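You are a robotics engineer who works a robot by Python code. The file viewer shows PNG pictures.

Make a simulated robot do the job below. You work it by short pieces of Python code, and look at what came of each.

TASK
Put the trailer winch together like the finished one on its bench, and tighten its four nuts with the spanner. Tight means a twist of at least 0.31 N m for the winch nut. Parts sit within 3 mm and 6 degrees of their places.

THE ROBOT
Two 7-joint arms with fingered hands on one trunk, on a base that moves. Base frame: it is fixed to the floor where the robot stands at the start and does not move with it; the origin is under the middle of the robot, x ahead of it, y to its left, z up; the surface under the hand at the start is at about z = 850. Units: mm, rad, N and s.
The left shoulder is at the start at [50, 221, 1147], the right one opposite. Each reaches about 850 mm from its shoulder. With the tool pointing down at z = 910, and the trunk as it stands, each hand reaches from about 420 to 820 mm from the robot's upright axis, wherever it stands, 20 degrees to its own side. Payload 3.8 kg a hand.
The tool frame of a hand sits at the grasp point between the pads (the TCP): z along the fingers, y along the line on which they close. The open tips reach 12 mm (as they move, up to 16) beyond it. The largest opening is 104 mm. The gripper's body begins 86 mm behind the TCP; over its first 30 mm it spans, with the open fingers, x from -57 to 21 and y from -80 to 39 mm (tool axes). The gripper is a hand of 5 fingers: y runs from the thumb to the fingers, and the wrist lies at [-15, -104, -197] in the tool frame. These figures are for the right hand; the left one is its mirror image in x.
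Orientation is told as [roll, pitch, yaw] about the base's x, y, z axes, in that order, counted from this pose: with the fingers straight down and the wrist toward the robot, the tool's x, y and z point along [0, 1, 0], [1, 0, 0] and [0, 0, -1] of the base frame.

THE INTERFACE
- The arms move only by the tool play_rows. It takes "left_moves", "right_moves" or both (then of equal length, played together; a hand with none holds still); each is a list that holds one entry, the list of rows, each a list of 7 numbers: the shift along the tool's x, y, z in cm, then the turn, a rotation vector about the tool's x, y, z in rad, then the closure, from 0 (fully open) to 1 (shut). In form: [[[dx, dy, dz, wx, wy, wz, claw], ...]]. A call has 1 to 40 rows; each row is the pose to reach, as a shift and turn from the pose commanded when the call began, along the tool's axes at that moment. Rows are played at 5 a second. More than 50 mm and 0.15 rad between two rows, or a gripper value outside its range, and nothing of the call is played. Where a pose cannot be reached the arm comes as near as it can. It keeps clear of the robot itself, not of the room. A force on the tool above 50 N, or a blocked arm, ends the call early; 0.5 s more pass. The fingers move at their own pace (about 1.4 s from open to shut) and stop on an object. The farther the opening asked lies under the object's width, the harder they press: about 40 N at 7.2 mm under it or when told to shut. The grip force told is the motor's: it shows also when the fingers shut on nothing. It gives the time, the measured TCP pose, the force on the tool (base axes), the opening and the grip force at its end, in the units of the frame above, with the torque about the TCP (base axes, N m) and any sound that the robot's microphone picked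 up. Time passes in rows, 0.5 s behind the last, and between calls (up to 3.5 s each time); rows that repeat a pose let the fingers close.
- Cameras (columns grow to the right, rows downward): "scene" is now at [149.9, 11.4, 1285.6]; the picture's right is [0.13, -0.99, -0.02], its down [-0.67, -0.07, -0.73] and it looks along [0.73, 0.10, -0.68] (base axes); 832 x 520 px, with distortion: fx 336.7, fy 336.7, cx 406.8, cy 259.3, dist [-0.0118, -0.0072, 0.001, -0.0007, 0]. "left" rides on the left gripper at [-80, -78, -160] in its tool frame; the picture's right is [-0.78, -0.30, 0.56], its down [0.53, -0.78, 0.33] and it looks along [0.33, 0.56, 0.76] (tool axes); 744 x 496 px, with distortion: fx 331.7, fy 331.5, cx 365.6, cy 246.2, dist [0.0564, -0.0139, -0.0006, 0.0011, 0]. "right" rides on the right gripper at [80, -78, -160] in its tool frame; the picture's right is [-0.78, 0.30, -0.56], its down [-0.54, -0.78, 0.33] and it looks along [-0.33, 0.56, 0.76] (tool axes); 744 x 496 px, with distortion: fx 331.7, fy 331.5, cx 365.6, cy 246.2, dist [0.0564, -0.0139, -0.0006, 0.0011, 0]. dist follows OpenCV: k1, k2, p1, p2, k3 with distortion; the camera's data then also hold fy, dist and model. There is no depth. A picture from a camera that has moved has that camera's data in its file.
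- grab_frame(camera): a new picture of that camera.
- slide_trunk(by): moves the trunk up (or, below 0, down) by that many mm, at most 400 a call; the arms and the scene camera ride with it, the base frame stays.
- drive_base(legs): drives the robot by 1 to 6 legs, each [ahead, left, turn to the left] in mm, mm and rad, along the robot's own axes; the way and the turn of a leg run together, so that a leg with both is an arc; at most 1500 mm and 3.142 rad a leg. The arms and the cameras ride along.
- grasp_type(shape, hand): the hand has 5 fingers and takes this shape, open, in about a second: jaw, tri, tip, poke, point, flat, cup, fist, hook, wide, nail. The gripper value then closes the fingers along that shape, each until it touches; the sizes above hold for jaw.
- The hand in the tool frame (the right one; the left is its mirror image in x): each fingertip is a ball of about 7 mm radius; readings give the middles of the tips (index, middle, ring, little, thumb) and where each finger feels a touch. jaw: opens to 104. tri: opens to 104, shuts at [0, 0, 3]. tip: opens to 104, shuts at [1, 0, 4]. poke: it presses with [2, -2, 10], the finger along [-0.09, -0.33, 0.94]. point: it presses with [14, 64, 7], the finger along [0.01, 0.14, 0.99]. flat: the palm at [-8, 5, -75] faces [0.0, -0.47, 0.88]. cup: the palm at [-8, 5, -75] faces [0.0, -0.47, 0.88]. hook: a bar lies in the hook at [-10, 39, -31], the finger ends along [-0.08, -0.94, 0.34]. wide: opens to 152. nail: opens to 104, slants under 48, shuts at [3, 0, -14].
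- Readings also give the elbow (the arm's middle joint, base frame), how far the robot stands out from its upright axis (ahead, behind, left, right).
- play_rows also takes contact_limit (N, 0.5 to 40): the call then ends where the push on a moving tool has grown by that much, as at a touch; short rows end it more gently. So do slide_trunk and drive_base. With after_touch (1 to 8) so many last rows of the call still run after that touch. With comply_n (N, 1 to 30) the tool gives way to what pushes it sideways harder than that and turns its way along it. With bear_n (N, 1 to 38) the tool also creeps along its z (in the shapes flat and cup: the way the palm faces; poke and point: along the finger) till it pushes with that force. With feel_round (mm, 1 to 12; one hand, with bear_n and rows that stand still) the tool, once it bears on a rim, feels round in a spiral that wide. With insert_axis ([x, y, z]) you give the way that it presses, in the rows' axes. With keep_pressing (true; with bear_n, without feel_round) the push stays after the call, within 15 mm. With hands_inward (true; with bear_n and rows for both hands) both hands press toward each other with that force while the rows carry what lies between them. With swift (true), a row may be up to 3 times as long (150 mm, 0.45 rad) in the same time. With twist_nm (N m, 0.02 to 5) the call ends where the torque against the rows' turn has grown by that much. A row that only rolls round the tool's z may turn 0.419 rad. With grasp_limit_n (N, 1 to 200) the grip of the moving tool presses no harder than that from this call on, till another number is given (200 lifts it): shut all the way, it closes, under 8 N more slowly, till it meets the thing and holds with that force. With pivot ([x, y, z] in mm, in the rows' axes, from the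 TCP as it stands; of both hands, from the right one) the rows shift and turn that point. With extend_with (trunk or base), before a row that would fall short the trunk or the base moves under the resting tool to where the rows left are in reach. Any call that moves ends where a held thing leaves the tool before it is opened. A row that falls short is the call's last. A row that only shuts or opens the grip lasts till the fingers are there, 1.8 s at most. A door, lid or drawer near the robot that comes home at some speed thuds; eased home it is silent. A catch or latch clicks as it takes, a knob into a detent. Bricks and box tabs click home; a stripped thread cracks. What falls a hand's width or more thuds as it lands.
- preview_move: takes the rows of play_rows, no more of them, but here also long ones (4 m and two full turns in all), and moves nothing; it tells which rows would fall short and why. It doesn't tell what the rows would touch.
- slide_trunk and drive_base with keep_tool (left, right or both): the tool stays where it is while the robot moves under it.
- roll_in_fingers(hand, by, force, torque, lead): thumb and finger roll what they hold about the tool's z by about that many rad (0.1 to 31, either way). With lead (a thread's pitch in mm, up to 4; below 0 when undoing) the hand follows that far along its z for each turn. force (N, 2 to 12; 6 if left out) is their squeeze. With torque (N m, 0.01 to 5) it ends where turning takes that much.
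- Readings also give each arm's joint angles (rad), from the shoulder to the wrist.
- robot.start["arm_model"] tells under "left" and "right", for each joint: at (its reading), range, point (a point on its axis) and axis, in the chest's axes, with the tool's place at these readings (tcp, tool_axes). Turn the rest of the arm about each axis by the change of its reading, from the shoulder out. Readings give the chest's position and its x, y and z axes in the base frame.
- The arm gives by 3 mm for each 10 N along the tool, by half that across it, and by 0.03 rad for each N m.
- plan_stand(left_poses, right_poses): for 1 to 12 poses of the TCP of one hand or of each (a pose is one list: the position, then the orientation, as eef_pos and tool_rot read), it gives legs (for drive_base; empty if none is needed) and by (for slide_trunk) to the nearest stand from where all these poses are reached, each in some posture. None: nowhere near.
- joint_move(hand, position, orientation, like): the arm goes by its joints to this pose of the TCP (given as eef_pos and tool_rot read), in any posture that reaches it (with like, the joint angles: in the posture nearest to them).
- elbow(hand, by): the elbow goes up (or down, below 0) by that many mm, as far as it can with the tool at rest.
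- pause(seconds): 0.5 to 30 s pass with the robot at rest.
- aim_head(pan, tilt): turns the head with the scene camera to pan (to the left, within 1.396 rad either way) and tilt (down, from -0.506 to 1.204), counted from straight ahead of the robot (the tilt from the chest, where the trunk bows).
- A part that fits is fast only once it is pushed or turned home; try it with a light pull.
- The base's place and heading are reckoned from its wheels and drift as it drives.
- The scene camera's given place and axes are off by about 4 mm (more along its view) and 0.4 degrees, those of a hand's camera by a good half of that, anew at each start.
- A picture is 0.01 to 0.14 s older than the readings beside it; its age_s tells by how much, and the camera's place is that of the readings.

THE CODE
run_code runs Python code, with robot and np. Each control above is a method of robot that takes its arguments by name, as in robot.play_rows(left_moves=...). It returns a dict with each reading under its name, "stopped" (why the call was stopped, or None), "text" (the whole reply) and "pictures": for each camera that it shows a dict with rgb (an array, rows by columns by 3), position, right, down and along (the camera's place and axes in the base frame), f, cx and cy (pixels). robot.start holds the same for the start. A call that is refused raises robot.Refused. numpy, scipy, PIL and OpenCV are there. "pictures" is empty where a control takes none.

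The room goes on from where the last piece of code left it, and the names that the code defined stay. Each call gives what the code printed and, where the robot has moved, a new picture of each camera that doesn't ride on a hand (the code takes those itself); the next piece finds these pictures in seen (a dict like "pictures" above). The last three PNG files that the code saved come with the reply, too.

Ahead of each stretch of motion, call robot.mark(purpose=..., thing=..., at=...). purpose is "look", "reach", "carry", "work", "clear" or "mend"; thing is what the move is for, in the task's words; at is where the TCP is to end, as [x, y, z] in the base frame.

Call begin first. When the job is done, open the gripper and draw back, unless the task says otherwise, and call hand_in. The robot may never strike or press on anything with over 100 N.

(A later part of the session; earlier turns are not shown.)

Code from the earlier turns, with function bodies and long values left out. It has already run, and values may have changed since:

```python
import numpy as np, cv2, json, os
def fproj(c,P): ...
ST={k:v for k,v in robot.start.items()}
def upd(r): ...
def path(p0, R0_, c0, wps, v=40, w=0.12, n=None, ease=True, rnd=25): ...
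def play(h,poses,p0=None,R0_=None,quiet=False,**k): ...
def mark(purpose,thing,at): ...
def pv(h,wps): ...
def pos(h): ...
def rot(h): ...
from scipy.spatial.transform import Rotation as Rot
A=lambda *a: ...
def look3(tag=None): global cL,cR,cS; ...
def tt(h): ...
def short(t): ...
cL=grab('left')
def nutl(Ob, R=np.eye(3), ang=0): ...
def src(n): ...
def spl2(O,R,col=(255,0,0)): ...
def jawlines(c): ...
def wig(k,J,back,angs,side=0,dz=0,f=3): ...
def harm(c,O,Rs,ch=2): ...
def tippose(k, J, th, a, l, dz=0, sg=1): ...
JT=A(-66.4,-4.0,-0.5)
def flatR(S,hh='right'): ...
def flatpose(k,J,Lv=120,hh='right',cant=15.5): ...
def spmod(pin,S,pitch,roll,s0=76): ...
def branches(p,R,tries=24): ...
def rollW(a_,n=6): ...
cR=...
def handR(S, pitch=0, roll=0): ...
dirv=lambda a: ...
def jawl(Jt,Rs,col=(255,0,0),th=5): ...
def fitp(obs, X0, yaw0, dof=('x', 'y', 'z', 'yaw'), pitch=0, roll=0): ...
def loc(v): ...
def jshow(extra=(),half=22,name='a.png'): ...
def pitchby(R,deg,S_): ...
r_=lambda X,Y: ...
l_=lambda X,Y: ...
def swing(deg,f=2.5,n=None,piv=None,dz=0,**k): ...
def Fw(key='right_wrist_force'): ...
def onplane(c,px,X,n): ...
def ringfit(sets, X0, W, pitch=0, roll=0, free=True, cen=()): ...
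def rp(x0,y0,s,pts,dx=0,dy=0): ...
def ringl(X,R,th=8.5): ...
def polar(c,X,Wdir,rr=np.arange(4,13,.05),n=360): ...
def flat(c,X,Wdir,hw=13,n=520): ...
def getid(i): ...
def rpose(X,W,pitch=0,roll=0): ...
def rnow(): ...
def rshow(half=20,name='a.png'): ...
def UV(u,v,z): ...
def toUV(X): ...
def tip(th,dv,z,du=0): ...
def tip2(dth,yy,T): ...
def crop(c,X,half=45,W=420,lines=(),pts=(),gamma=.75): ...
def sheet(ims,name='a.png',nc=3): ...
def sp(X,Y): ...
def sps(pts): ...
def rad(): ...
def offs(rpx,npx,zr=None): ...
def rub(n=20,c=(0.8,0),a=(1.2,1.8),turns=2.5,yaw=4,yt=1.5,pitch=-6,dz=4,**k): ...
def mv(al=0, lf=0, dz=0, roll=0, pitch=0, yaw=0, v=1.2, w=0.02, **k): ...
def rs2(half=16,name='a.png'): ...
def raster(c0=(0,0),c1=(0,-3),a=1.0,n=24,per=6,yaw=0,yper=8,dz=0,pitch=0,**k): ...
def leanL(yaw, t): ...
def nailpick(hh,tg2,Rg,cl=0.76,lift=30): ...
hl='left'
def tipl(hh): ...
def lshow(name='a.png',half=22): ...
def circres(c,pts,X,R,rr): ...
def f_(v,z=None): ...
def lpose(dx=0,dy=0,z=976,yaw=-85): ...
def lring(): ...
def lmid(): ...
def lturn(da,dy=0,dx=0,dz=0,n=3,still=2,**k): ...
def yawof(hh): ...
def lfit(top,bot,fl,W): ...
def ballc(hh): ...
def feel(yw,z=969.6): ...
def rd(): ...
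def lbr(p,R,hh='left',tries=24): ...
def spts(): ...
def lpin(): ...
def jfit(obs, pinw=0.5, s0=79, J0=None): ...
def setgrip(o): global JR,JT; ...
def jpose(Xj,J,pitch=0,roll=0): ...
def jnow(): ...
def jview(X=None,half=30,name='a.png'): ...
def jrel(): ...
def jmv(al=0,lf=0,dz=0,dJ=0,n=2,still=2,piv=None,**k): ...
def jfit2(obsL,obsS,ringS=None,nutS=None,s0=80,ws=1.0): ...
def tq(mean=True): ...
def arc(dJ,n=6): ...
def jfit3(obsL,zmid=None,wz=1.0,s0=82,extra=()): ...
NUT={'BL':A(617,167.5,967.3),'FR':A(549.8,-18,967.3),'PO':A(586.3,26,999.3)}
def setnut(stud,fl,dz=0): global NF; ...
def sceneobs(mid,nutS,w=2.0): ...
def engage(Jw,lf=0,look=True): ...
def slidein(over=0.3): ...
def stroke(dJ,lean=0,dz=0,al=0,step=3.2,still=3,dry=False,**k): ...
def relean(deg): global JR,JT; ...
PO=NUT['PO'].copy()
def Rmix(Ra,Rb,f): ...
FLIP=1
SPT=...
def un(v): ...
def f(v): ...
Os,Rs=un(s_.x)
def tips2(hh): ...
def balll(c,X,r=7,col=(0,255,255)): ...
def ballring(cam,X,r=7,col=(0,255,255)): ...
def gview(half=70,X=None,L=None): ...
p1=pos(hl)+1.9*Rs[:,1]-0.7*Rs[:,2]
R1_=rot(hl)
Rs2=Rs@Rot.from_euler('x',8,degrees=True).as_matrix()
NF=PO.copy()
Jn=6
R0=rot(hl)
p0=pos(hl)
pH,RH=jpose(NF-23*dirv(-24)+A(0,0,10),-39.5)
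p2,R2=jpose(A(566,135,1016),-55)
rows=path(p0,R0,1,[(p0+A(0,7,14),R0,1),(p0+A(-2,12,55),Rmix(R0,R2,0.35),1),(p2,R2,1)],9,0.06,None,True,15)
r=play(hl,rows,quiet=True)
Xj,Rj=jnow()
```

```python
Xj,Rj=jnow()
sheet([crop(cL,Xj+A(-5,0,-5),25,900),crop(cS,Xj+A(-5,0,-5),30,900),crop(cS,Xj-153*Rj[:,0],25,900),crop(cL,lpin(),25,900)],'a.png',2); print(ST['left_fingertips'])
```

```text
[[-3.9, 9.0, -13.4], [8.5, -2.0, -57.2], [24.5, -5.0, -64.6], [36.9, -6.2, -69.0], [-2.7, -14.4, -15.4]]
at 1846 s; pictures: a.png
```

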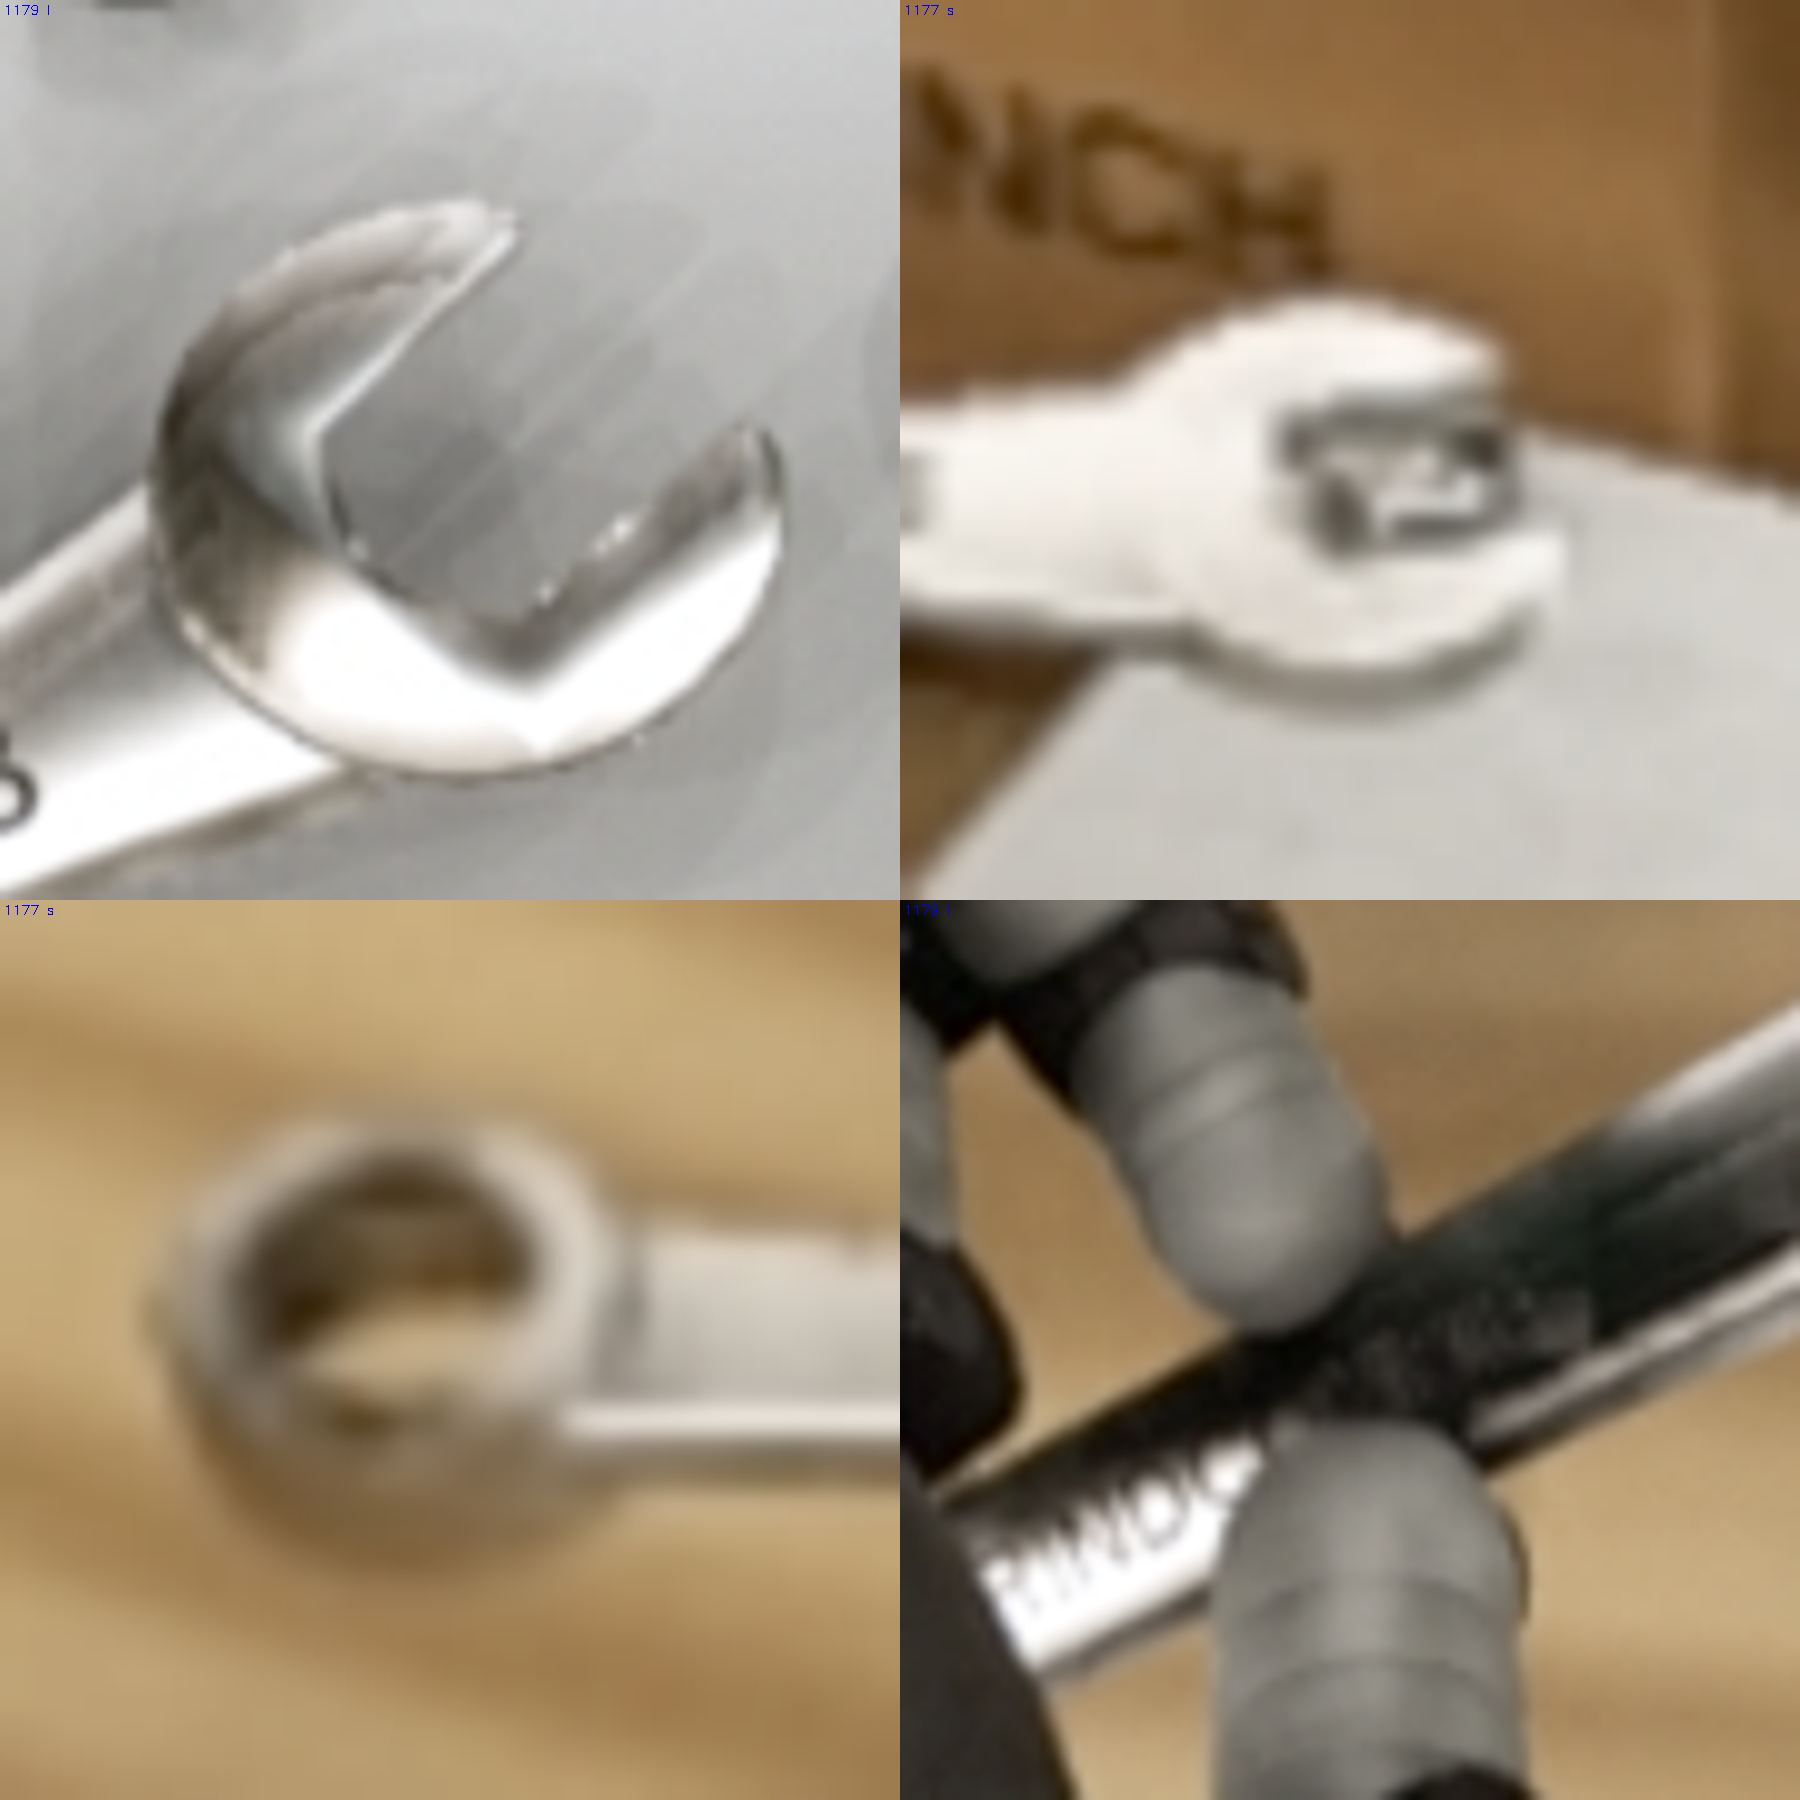

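```python
obs=[(520,225,'tipL'),(320,440,'inL'),(355,545,'throat'),(515,625,'inR'),(748,422,'tipR')]
off=A(-1.2,-0.3)
ex=[(cS,np.array(sp(385,1290)[1])-off,A(0,0,0),2),(cS,np.array(sp(1500,370)[1])-off,SPT['tipL'],1),(cS,np.array(sp(1560,535)[1])-off,SPT['tipR'],1),(cS,np.array(sp(1335,560)[1])-off,SPT['inR'],1),(cS,np.array(sp(1285,415)[1])-off,SPT['inL'],1)]
s_=src('jfit3').replace('0.15*v[2]','0.02*v[2]').replace('def jfit3','def jfit4'); exec(s_); SRC_jfit4=s_
o=jfit4(obs,extra=ex,s0=77)
print(rot(hl).T@o[1], Rot.from_matrix(np.diag([-1,1,-1])@rot(hl).T@o[1]).as_euler('zyx',degrees=True))
setgrip(o)
for J_ in [20.5,-39.5,-90,-120,-150]:
    p_,R_=jpose(NF,J_); print(J_,p_,short(pv(hl,[jpose(NF+A(-20,60,30),-40),(p_,R_)])))
for J_ in [2,-40,-80,-110]:
    p_,R_=jpose(NUT['FR'],J_); print(J_,p_,short(pv(hl,[jpose(NF+A(-20,60,30),-40),(p_,R_)])))
```

```text
J -61.3 pitch -1.0 roll 6.5 s 78.7 jaw centre [ 558.6  130.3 1016.6] res [ 1.3  0.3 -0.9 -3.1 -0.6  1.8 -0.6 -0.5 -0.4  1.4 -0.4  0.8  1.2  1.   0.6  0.1  1.1  0.3  1.4  0.3  0.2  0.5  2.8  0.1  0. ]
[[-0.99 -0.11 -0.01]
 [-0.11  0.96 -0.26]
 [ 0.04 -0.25 -0.97]] [-6.44  0.6  14.86]
20.5 [516.39  -5.51 984.43] every row is in reach
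-39.5 [524.06  70.79 984.43] every row is in reach
-90 [581.27 102.52 984.43] every row is in reach
-120 [620.2   94.78 984.43] every row is in reach
-150 [650.05  68.62 984.43] every row is in reach
2 [473.51 -25.7  952.43] every row is in reach
-40 [487.95  27.33 952.43] every row is in reach
-80 [531.56  56.48 952.43] every row is in reach
-110 [571.24  55.62 952.43] every row is in reach
at 1846 s; pictures: scene
```

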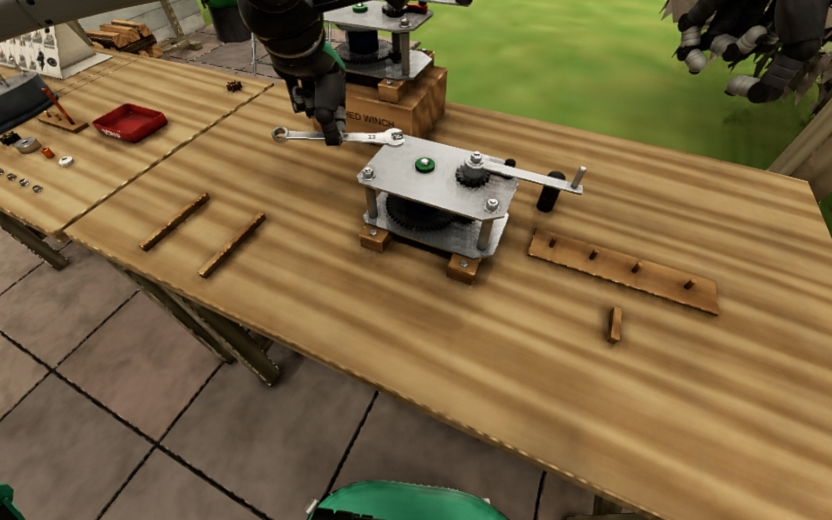

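```python
s_=SRC_jfit4.replace('def jfit4(obsL,','def jfit5(obsL,r0=0,wr=0.3,').replace('0.02*v[2]','wr*(v[2]-r0)'); exec(s_); SRC_jfit5=s_
o=jfit5(obs,r0=19,wr=1,extra=ex,s0=77); setgrip(o)
pH,RH=jpose(NF-24*dirv(-24)+A(0,0,11),-39.5); pm,Rm=jpose(A(560,85,1016),-50)
rows=path(pos(hl),rot(hl),1,[(pm,Rm,1),(pH,RH,1)],9,0.05,None,True,20); print(len(rows),pH,short(pv(hl,[(a_,b_) for a_,b_,c_ in rows])))
mark('carry','spanner',pH)
r=play(hl,rows,quiet=True); print(r['stopped'],jrel(),tt(hl),ST['left_gripper_width'])
def jview3(X=None,half=28):
    X=(jnow()[0]+NF)/2 if X is None else X
    Xj,R=jnow(); L=spl2(Xj-R@A(152.8,2.8*FLIP,-4.3),R)[:2]+nutl(NF-A(0,0,5.8),ang=Jn+30)[:2]
    sheet([crop(cL,X,half,600),crop(cS,X,half*1.2,600),crop(cR,X,half*1.2,600),crop(cL,X,half,600,L),crop(cS,X,half*1.2,600,L),crop(cR,X,half*1.2,600,L)],'a.png',3)
look3(); jview3()
```

```text
J -61.4 pitch -1.3 roll 18.8 s 78.7 jaw centre [ 559.2  130.6 1016.7] res [ 1.2 -0.2 -1.2 -3.2 -0.5  2.  -0.4 -0.4 -0.4  1.7 -0.4  0.8  1.2 -0.1  0.6  0.7  1.1  1.4  1.4 -0.4  0.2  1.4  2.4 -0.2  0. ]
17 [499.78  77.54 996.67] every row is in reach
None J -39.7 jaw-nut(al,lf,up) [-23.6  -0.9  11.7] F(al,lf,up) [-0.9 -0.8 -0.3] [-2.6, 4.7, -11.7] None [-2.7, -8.1, -6.7] 5.4
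at 1850 s; pictures: scene, a.png
```

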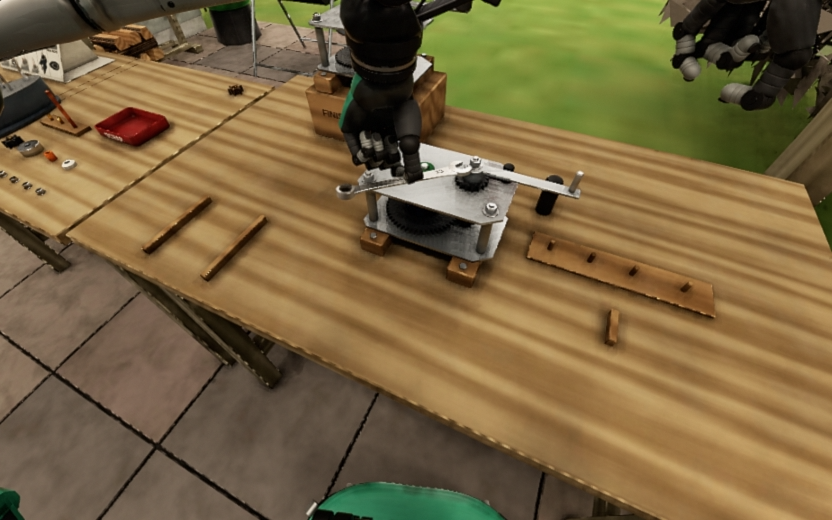

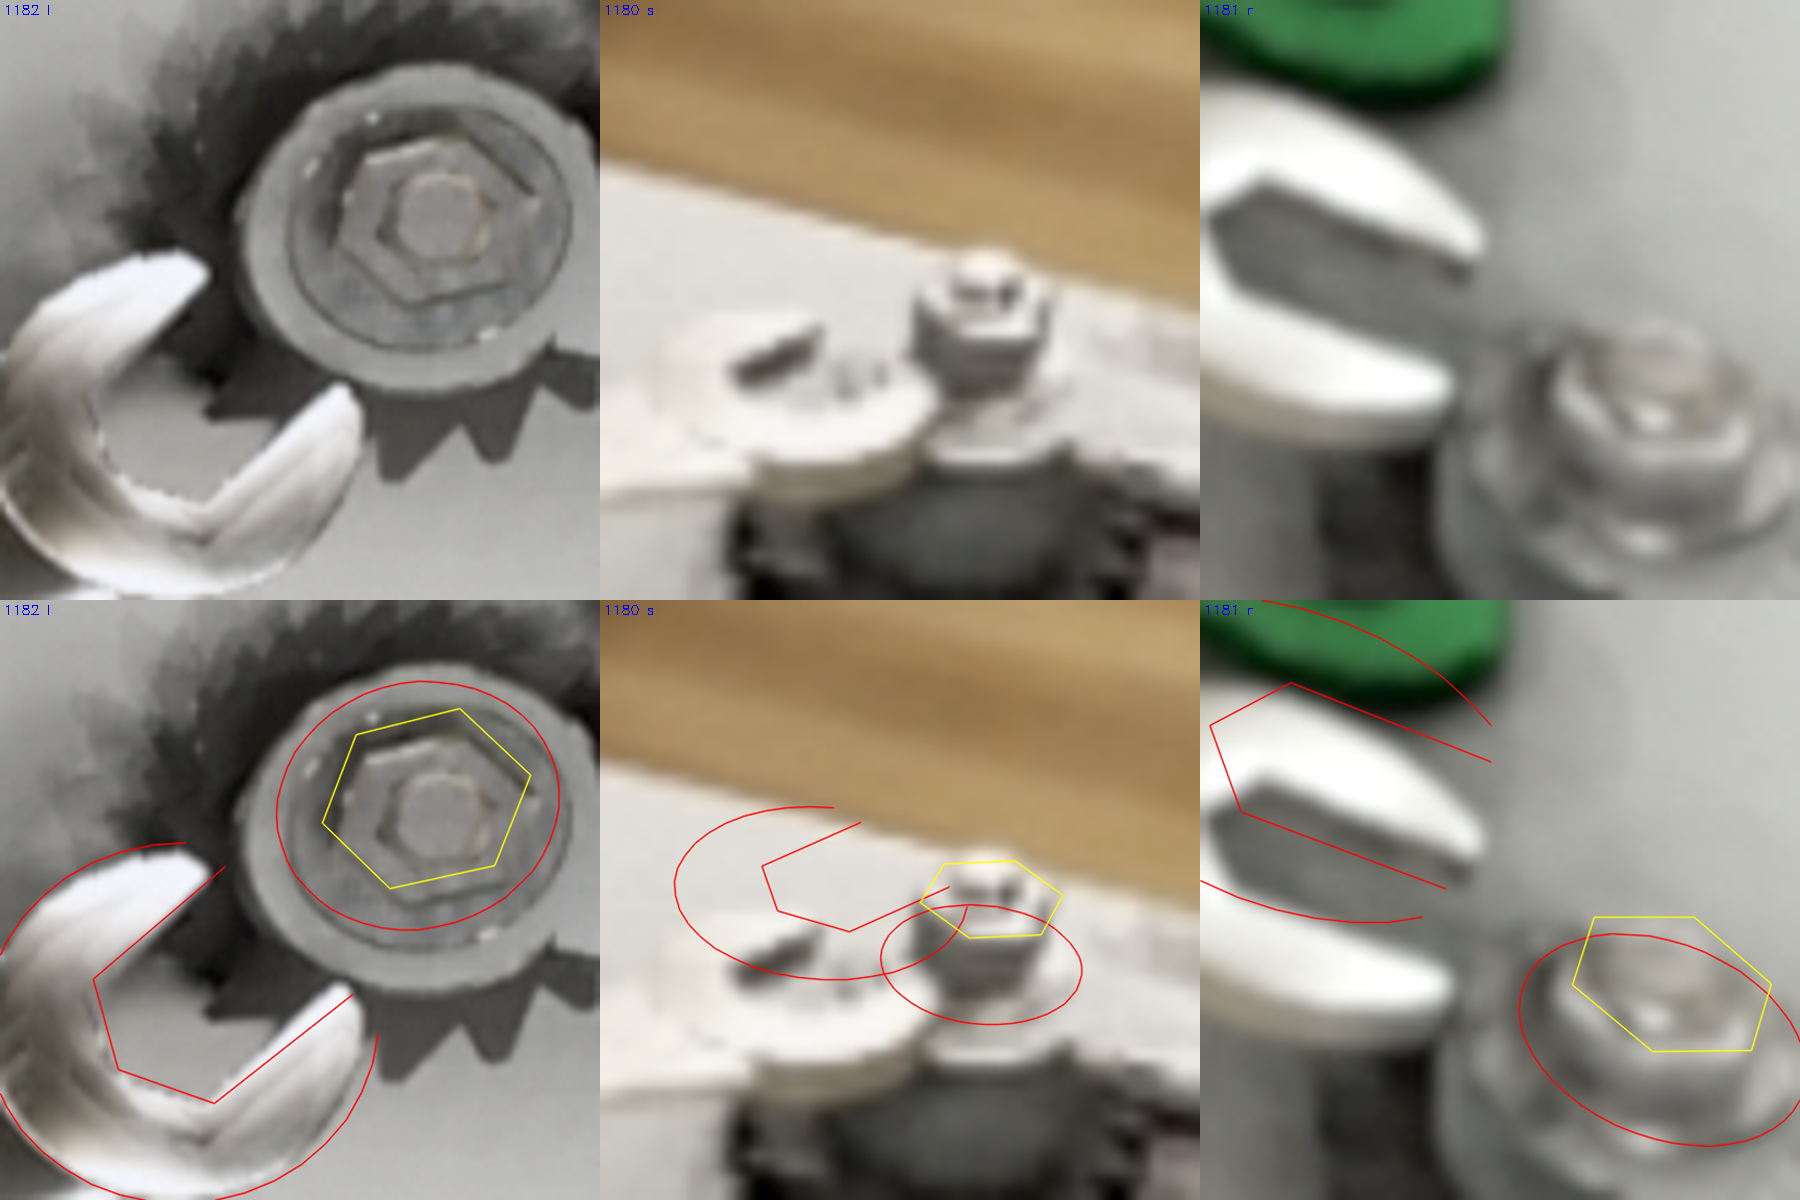

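```python
setnut((440,217),(430,228),dz=32)
def camobs(pts,ref,refX,w=1.0):
    c,q=sp(*ref); off=np.array(q)-fproj(c,refX)[0]; print(c['cam'],'off',off)
    return [(c,np.array(sp(x,y)[1])-off,SPT[n],w) for x,y,n in pts]
exR=camobs([(1482,248,'tipL'),(1268,176,'inL'),(1208,212,'throat'),(1235,290,'inR'),(1450,378,'tipR')],(1652,385),NF+A(0,0,3.2),1.0)
exS=camobs([(730,368,'inL'),(822,322,'tipL'),(915,380,'tipR')],(985,300),NF+A(0,0,3.2),1.0)
obs=[(208,272,'tipL'),(102,382,'inL'),(118,478,'throat'),(205,508,'inR'),(335,385,'tipR')]
o=jfit5(obs,r0=0,wr=0.05,extra=exR+exS,s0=78); print(lpin(),NF)
```

```text
nut [ 585.12   24.52 1005.3 ] [585.02  24.09 995.  ]
right off [-0.99 -1.57]
scene off [-1.33 -0.78]
J -37.2 pitch -5.0 roll -3.6 s 78.8 jaw centre [563.7  34.9 998.6] res [ 0.9  0.9 -1.1  0.3  1.  -2.1  1.7 -2.4  0.2  0.6 -1.8 -0.1  0.4 -0.7 -1.1 -0.2 -0.2  0.5 -2.  -0.8 -0.1 -0.5 -0.1  0.4 -0.2  0.4  0.1 -0.4 -0.4 -0.2  0. ]
[ 503.85   77.79 1006.13] [585.07  24.3  999.3 ]
at 1850 s; pictures: none, as the robot has not moved
```

```python
setgrip(o); print(jrel())
r=engage(-39.5)
look3(); jview3(half=22); print(tt(hl),ST['left_gripper_width'])
```

```text
J -37.2 jaw-nut(al,lf,up) [-23.8   1.9  -0.7] F(al,lf,up) [-0.9 -0.8 -0.3]
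None J -39.3 jaw-nut(al,lf,up) [-14.2  -0.7   1. ] F(al,lf,up) [ 0.1  0.3 -0.5]
[-3.8, 3.4, -12.0] None [-0.9, -8.7, -7.1] 5.4
at 1852 s; pictures: scene, a.png
```

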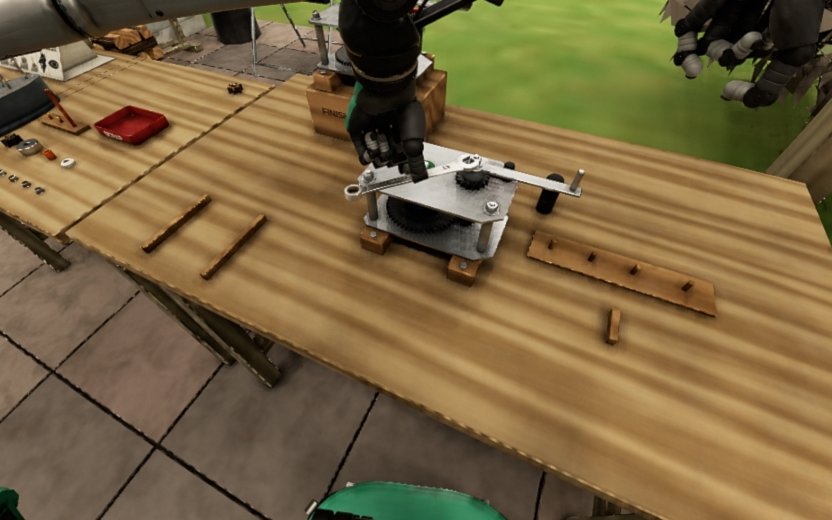

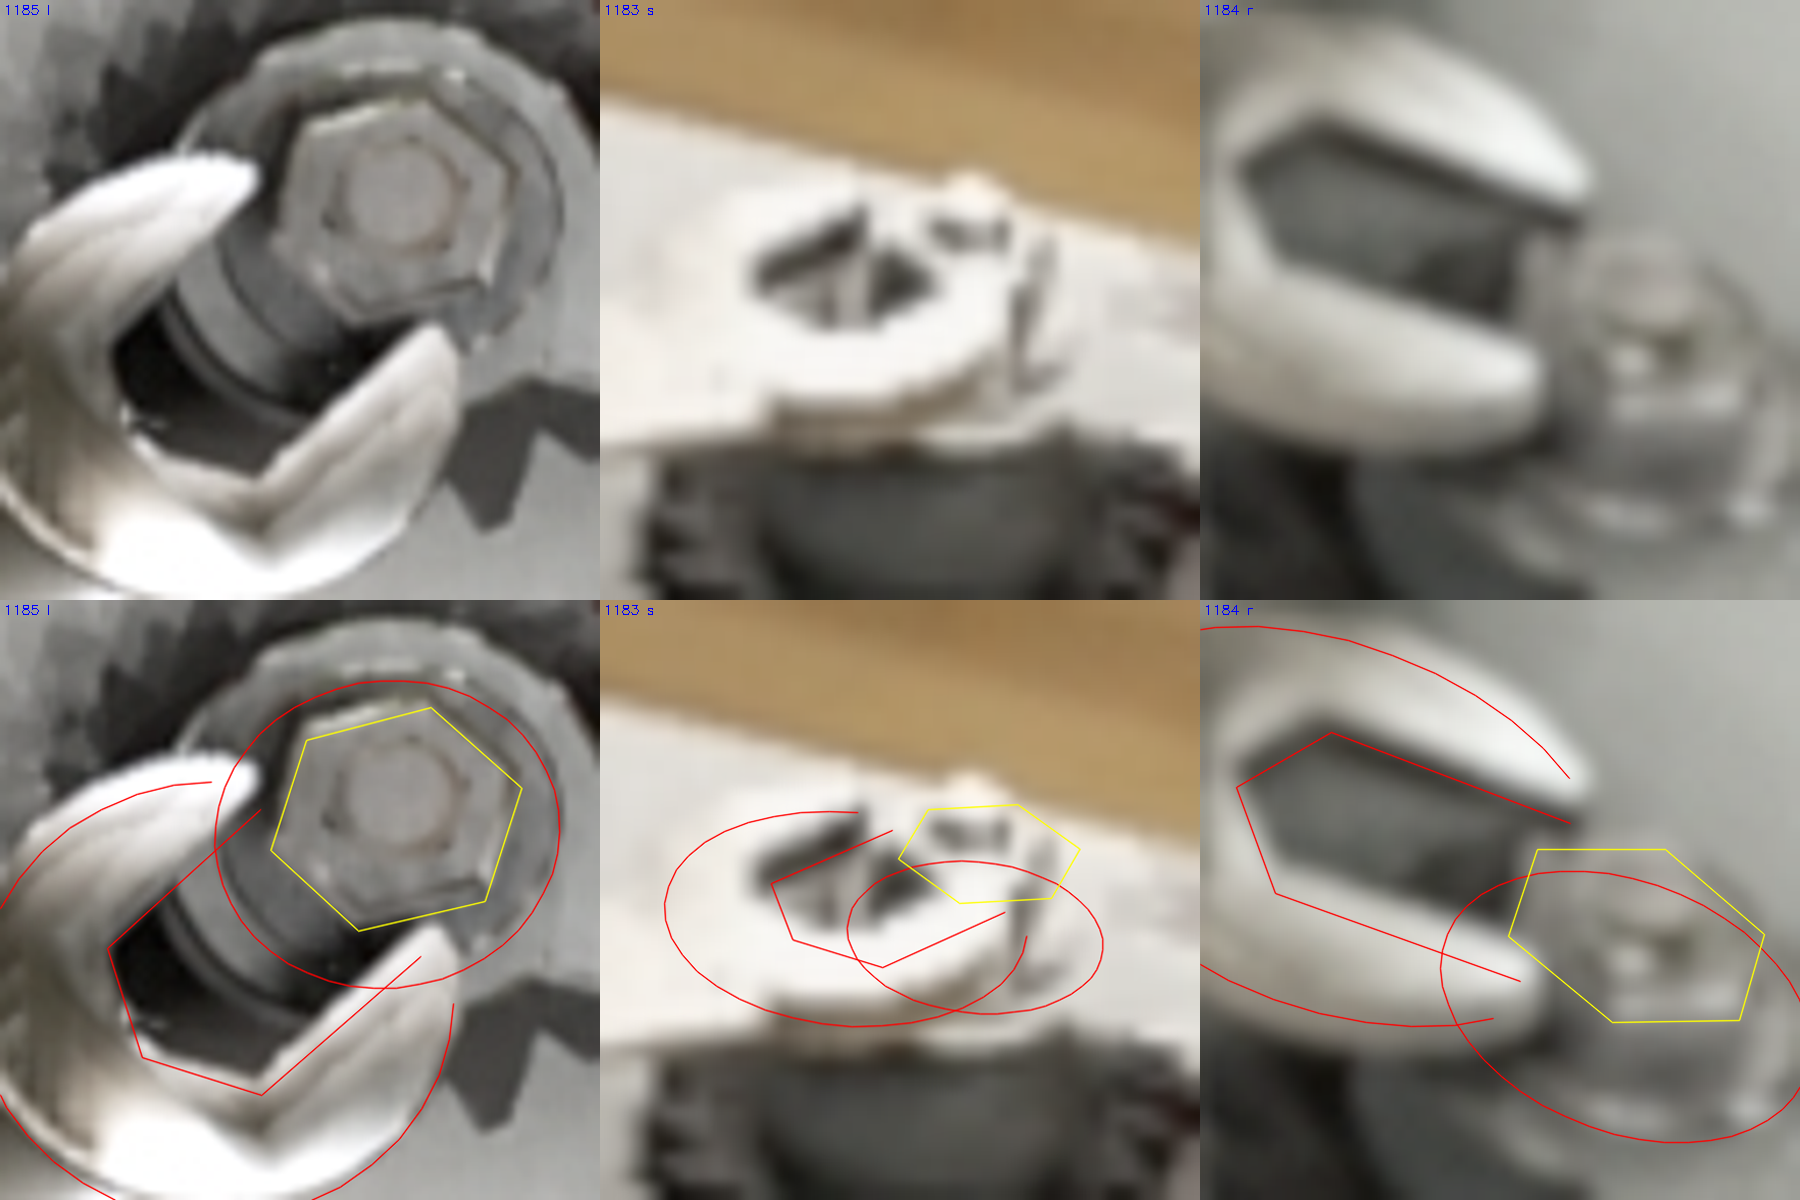

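```python
r=jmv(1.0,0,-2.6,n=2,still=0,contact_limit=3)
if not r['stopped']: r=jmv(11,0,0,n=9,still=0,contact_limit=3)
look3(); jview3(half=22)
```

```text
J -39.3 jaw-nut(al,lf,up) [-11.6   0.2  -2.8] F(al,lf,up) [-0.6 -0.1 -0.4] mean None w 5.4 [-2.6, 4.8, -11.5] None [-2.3, -8.9, -7.8] 
J -39.3 jaw-nut(al,lf,up) [-2.2  0.9 -2.9] F(al,lf,up) [-0.6  0.9 -0.5] mean None w 5.4 [-2.8, 4.8, -12.4] None [-5.7, -9.1, -6.8]
at 1855 s; pictures: scene, a.png
```

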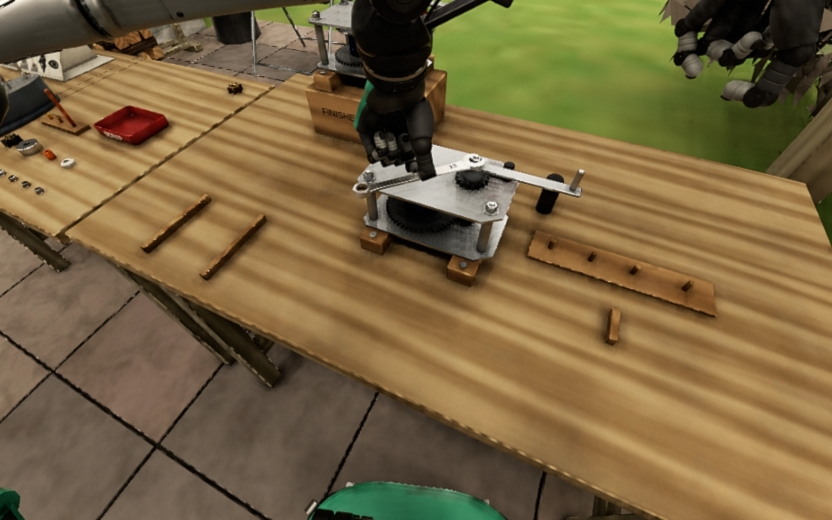

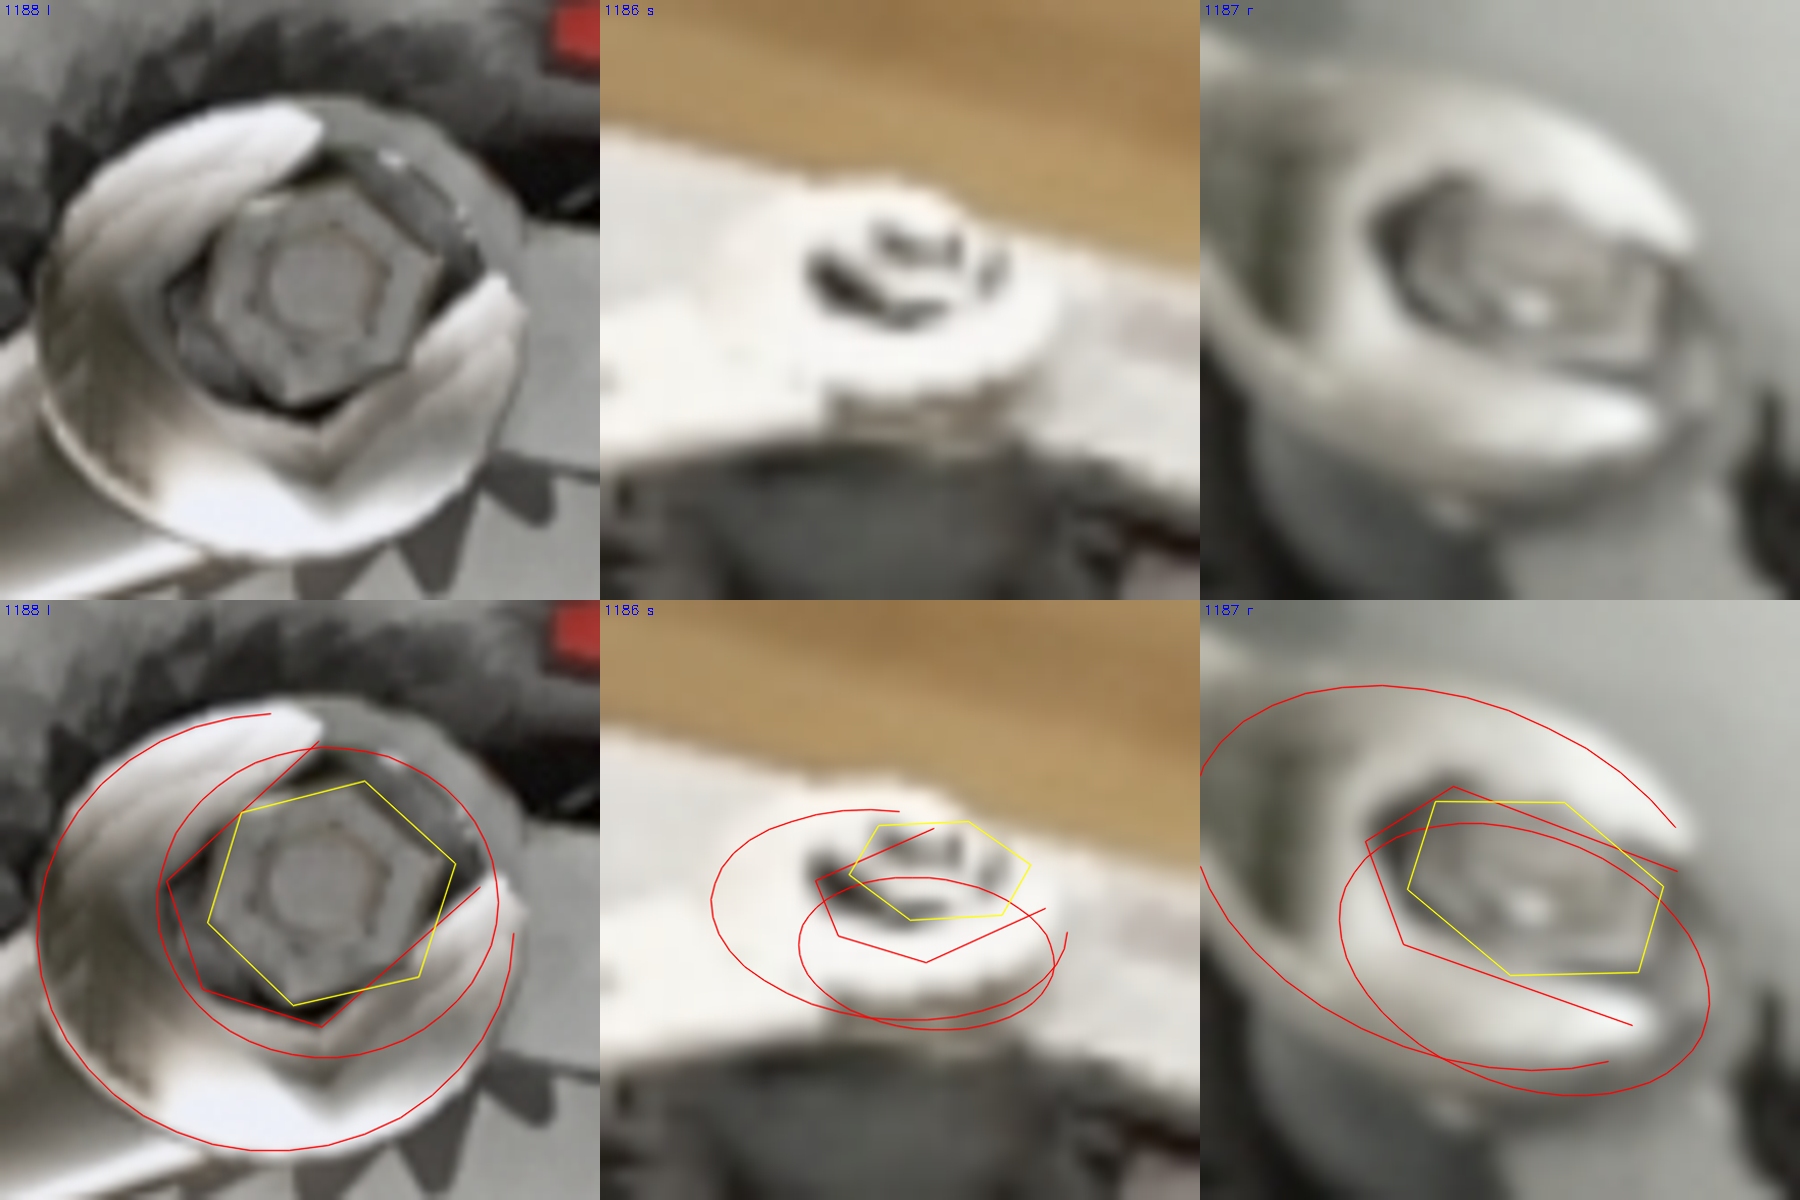

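```python
print(stroke(-108,dry=True))
r=stroke(-108,step=3.6,al=0.5,contact_limit=6.2)
look3(); jview3(half=22)
```

```text
left : row 35, 36 (row 35: the arm is stretched; short by 5.0 mm and 0.052 rad; the last pose is in reach with the trunk moved by -50.0 mm)
J -143.2 jaw-nut(al,lf,up) [-2.2 -0.4 -3.7] F(al,lf,up) [-3.1 -3.   0.4] torque (0.076, 0.046) w 5.4 [-3.4, 3.3, -11.2] None [0.8, -9.2, -5.5]
at 1862 s; pictures: scene, a.png
```

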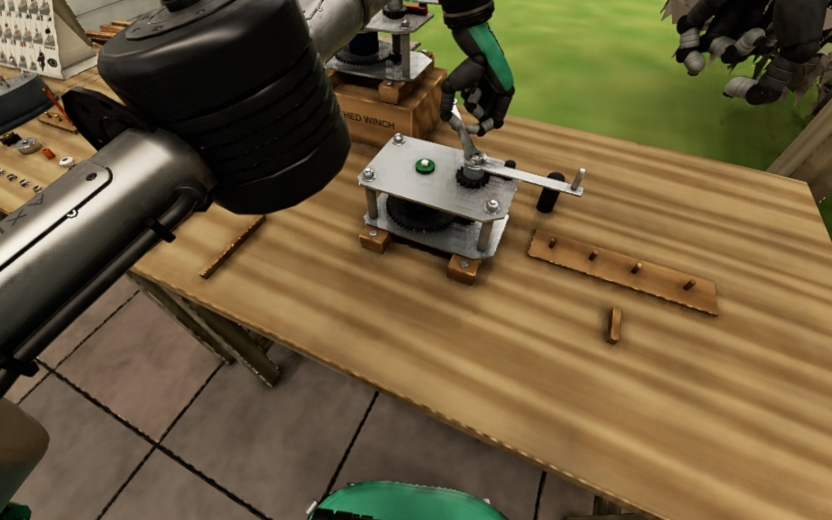

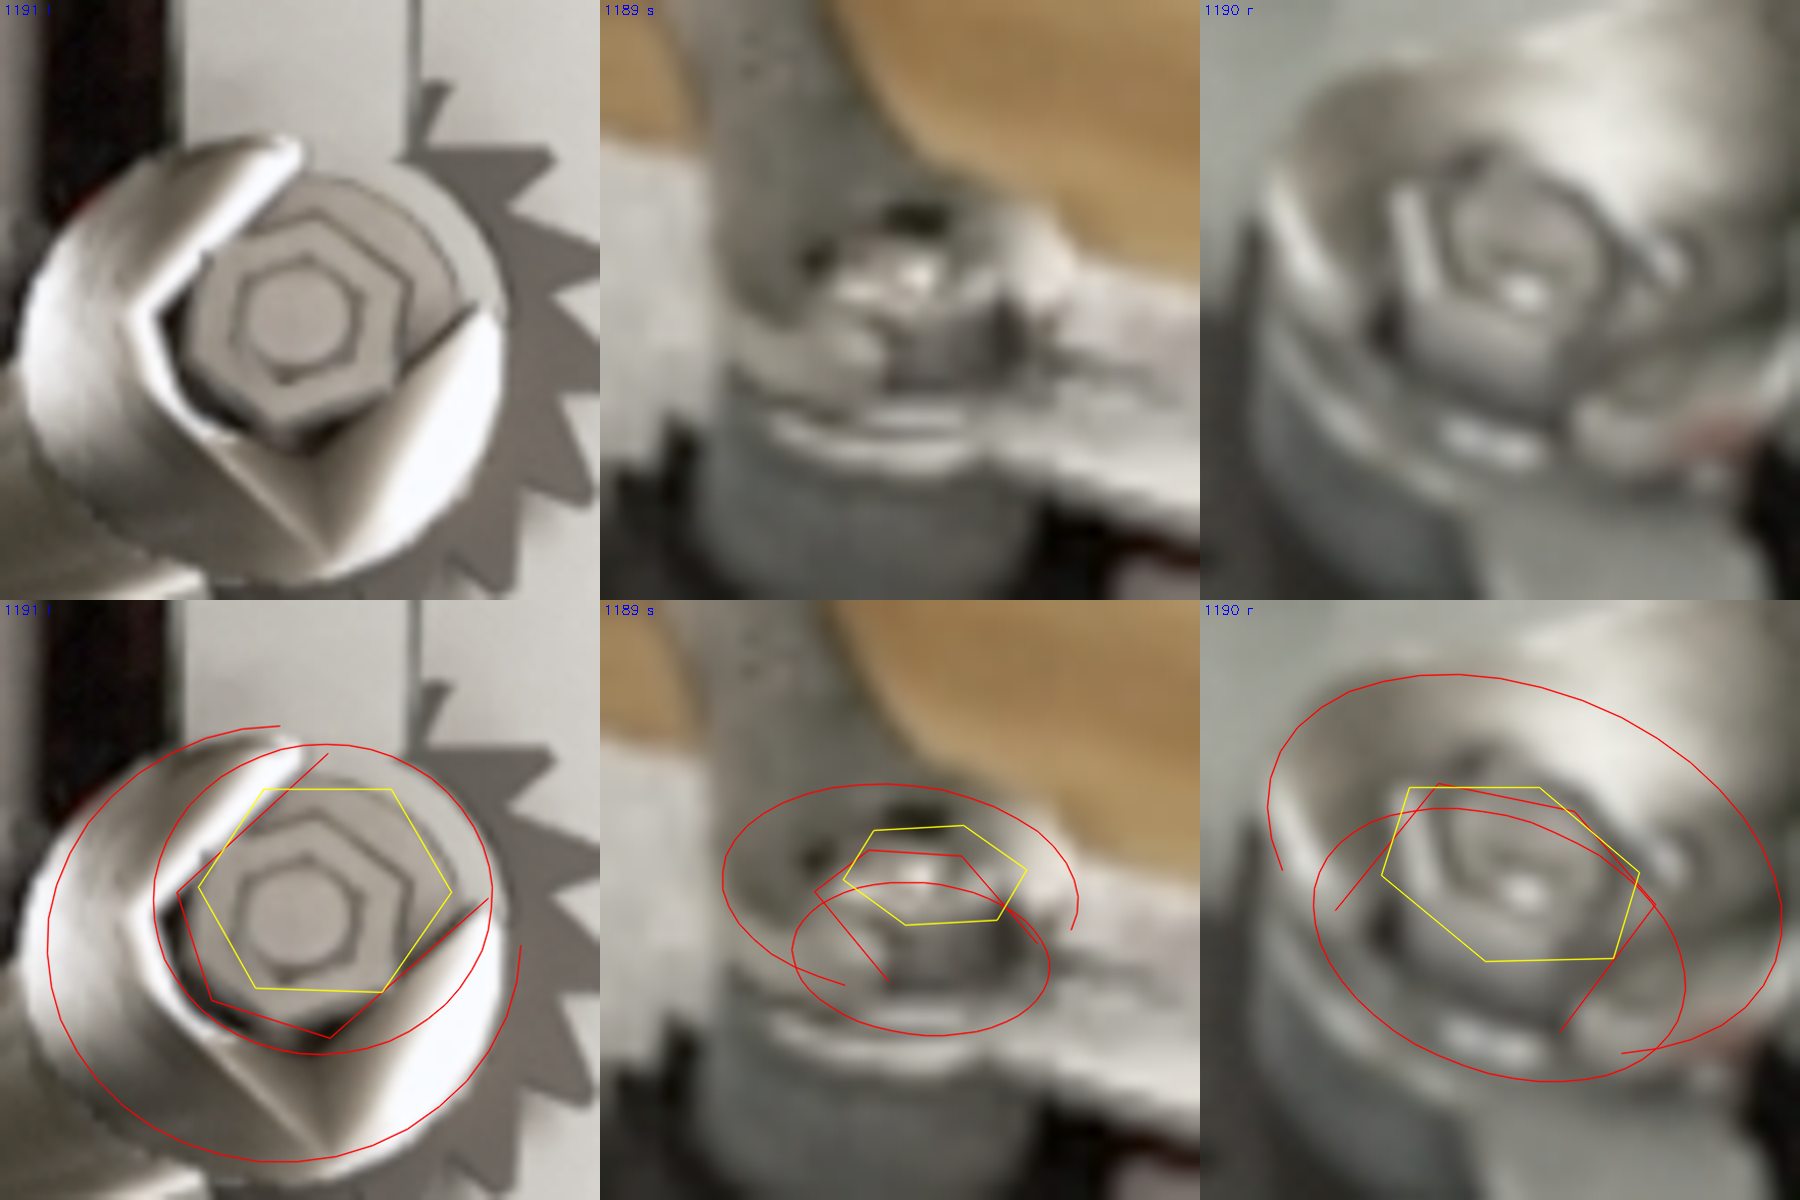

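```python
print(r['text'][:1500]); print(tq(False),tq(True))
```

```text
time: 1861.5
left_eef_pos: [658.5, 87.1, 987.5]
left_tool_rot: [-0.089, 0.414, -0.885]
left_wrist_force: [-0.5, 4.3, 0.4]
left_wrist_torque: [-0.03, 0.0, 0.03]
left_gripper_width: 5.4
left_gripper_force: 4.6
left_shape: nail
left_fingertips: [[-3.4, 8.0, -13.9], [8.5, -2.0, -57.2], [24.5, -5.0, -64.6], [36.9, -6.2, -69.0], [-2.8, -14.0, -14.5]]
left_touch: [[-3.4, 3.3, -11.2], -, -, -, [0.8, -9.2, -5.5]]
left_joint angles: [1.833, -0.288, -1.37, 0.138, 1.646, -1.609, -0.857]
left_elbow: [346.6, 80.2, 1172.8]
left hand out of reach, approached as far as the arm can: row 31 (row 31: the arm is stretched; short by 5.0 mm and 0.052 rad)
right_eef_pos: [658.3, -157.4, 1112.5]
right_tool_rot: [0.001, 0.001, 0.798]
right_wrist_force: [0.3, -0.2, -0.9]
right_wrist_torque: [0.02, 0.0, 0.02]
right_gripper_width: 30.7
right_gripper_force: 0.1
right_shape: nail
right_fingertips: [[2.0, 22.7, -14.2], [-8.5, -4.3, -46.6], [-24.7, -6.4, -54.4], [-36.8, -7.9, -62.2], [1.7, -23.4, -14.9]]
right_joint angles: [2.18, 1.232, -1.564, 1.967, -1.525, 1.325, -2.7]
right_elbow: [472.4, -525.7, 1191.6]
left joints allow a turn about the tool's z of: [0.0, 0.0]
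trunk travel left (down, up): [-218.0, 239.0]
robot x, y, heading: [107.3, -159.8, 0.462]
stands out: [684.0, 368.0, 336.0, 553.0]
chest position: [119.3, -156.3, 1142.8]
chest axes: [[0.8842, 0.4415, -0.1525], [-0.4468, 0.8946, -0.0005], [0.1363, 0.0686, 0.9883]]
head pan, tilt: [0.099, 0.752]
(0.306, 0.275) (0.076, 0.046)
at 1862 s; pictures: none, as the robot has not moved
```

```python
r=robot.pause(seconds=0.8); upd(r); print(tq(True),tq(False),ST['left_mean force'],jrel(),tt(hl))
look3(); sheet([crop(cL,NF,20,900),crop(cR,NF,22,900)],'a.png',2)
```

```text
(0.249, 0.221) (0.199, 0.172) [0.18, 3.91, -0.42] J -143.2 jaw-nut(al,lf,up) [-2.1  0.1 -3.7] F(al,lf,up) [-3.4 -1.5 -0.9] [-2.7, 2.2, -10.8] None [-0.4, -8.8, -6.1]
at 1862 s; pictures: scene, a.png
```

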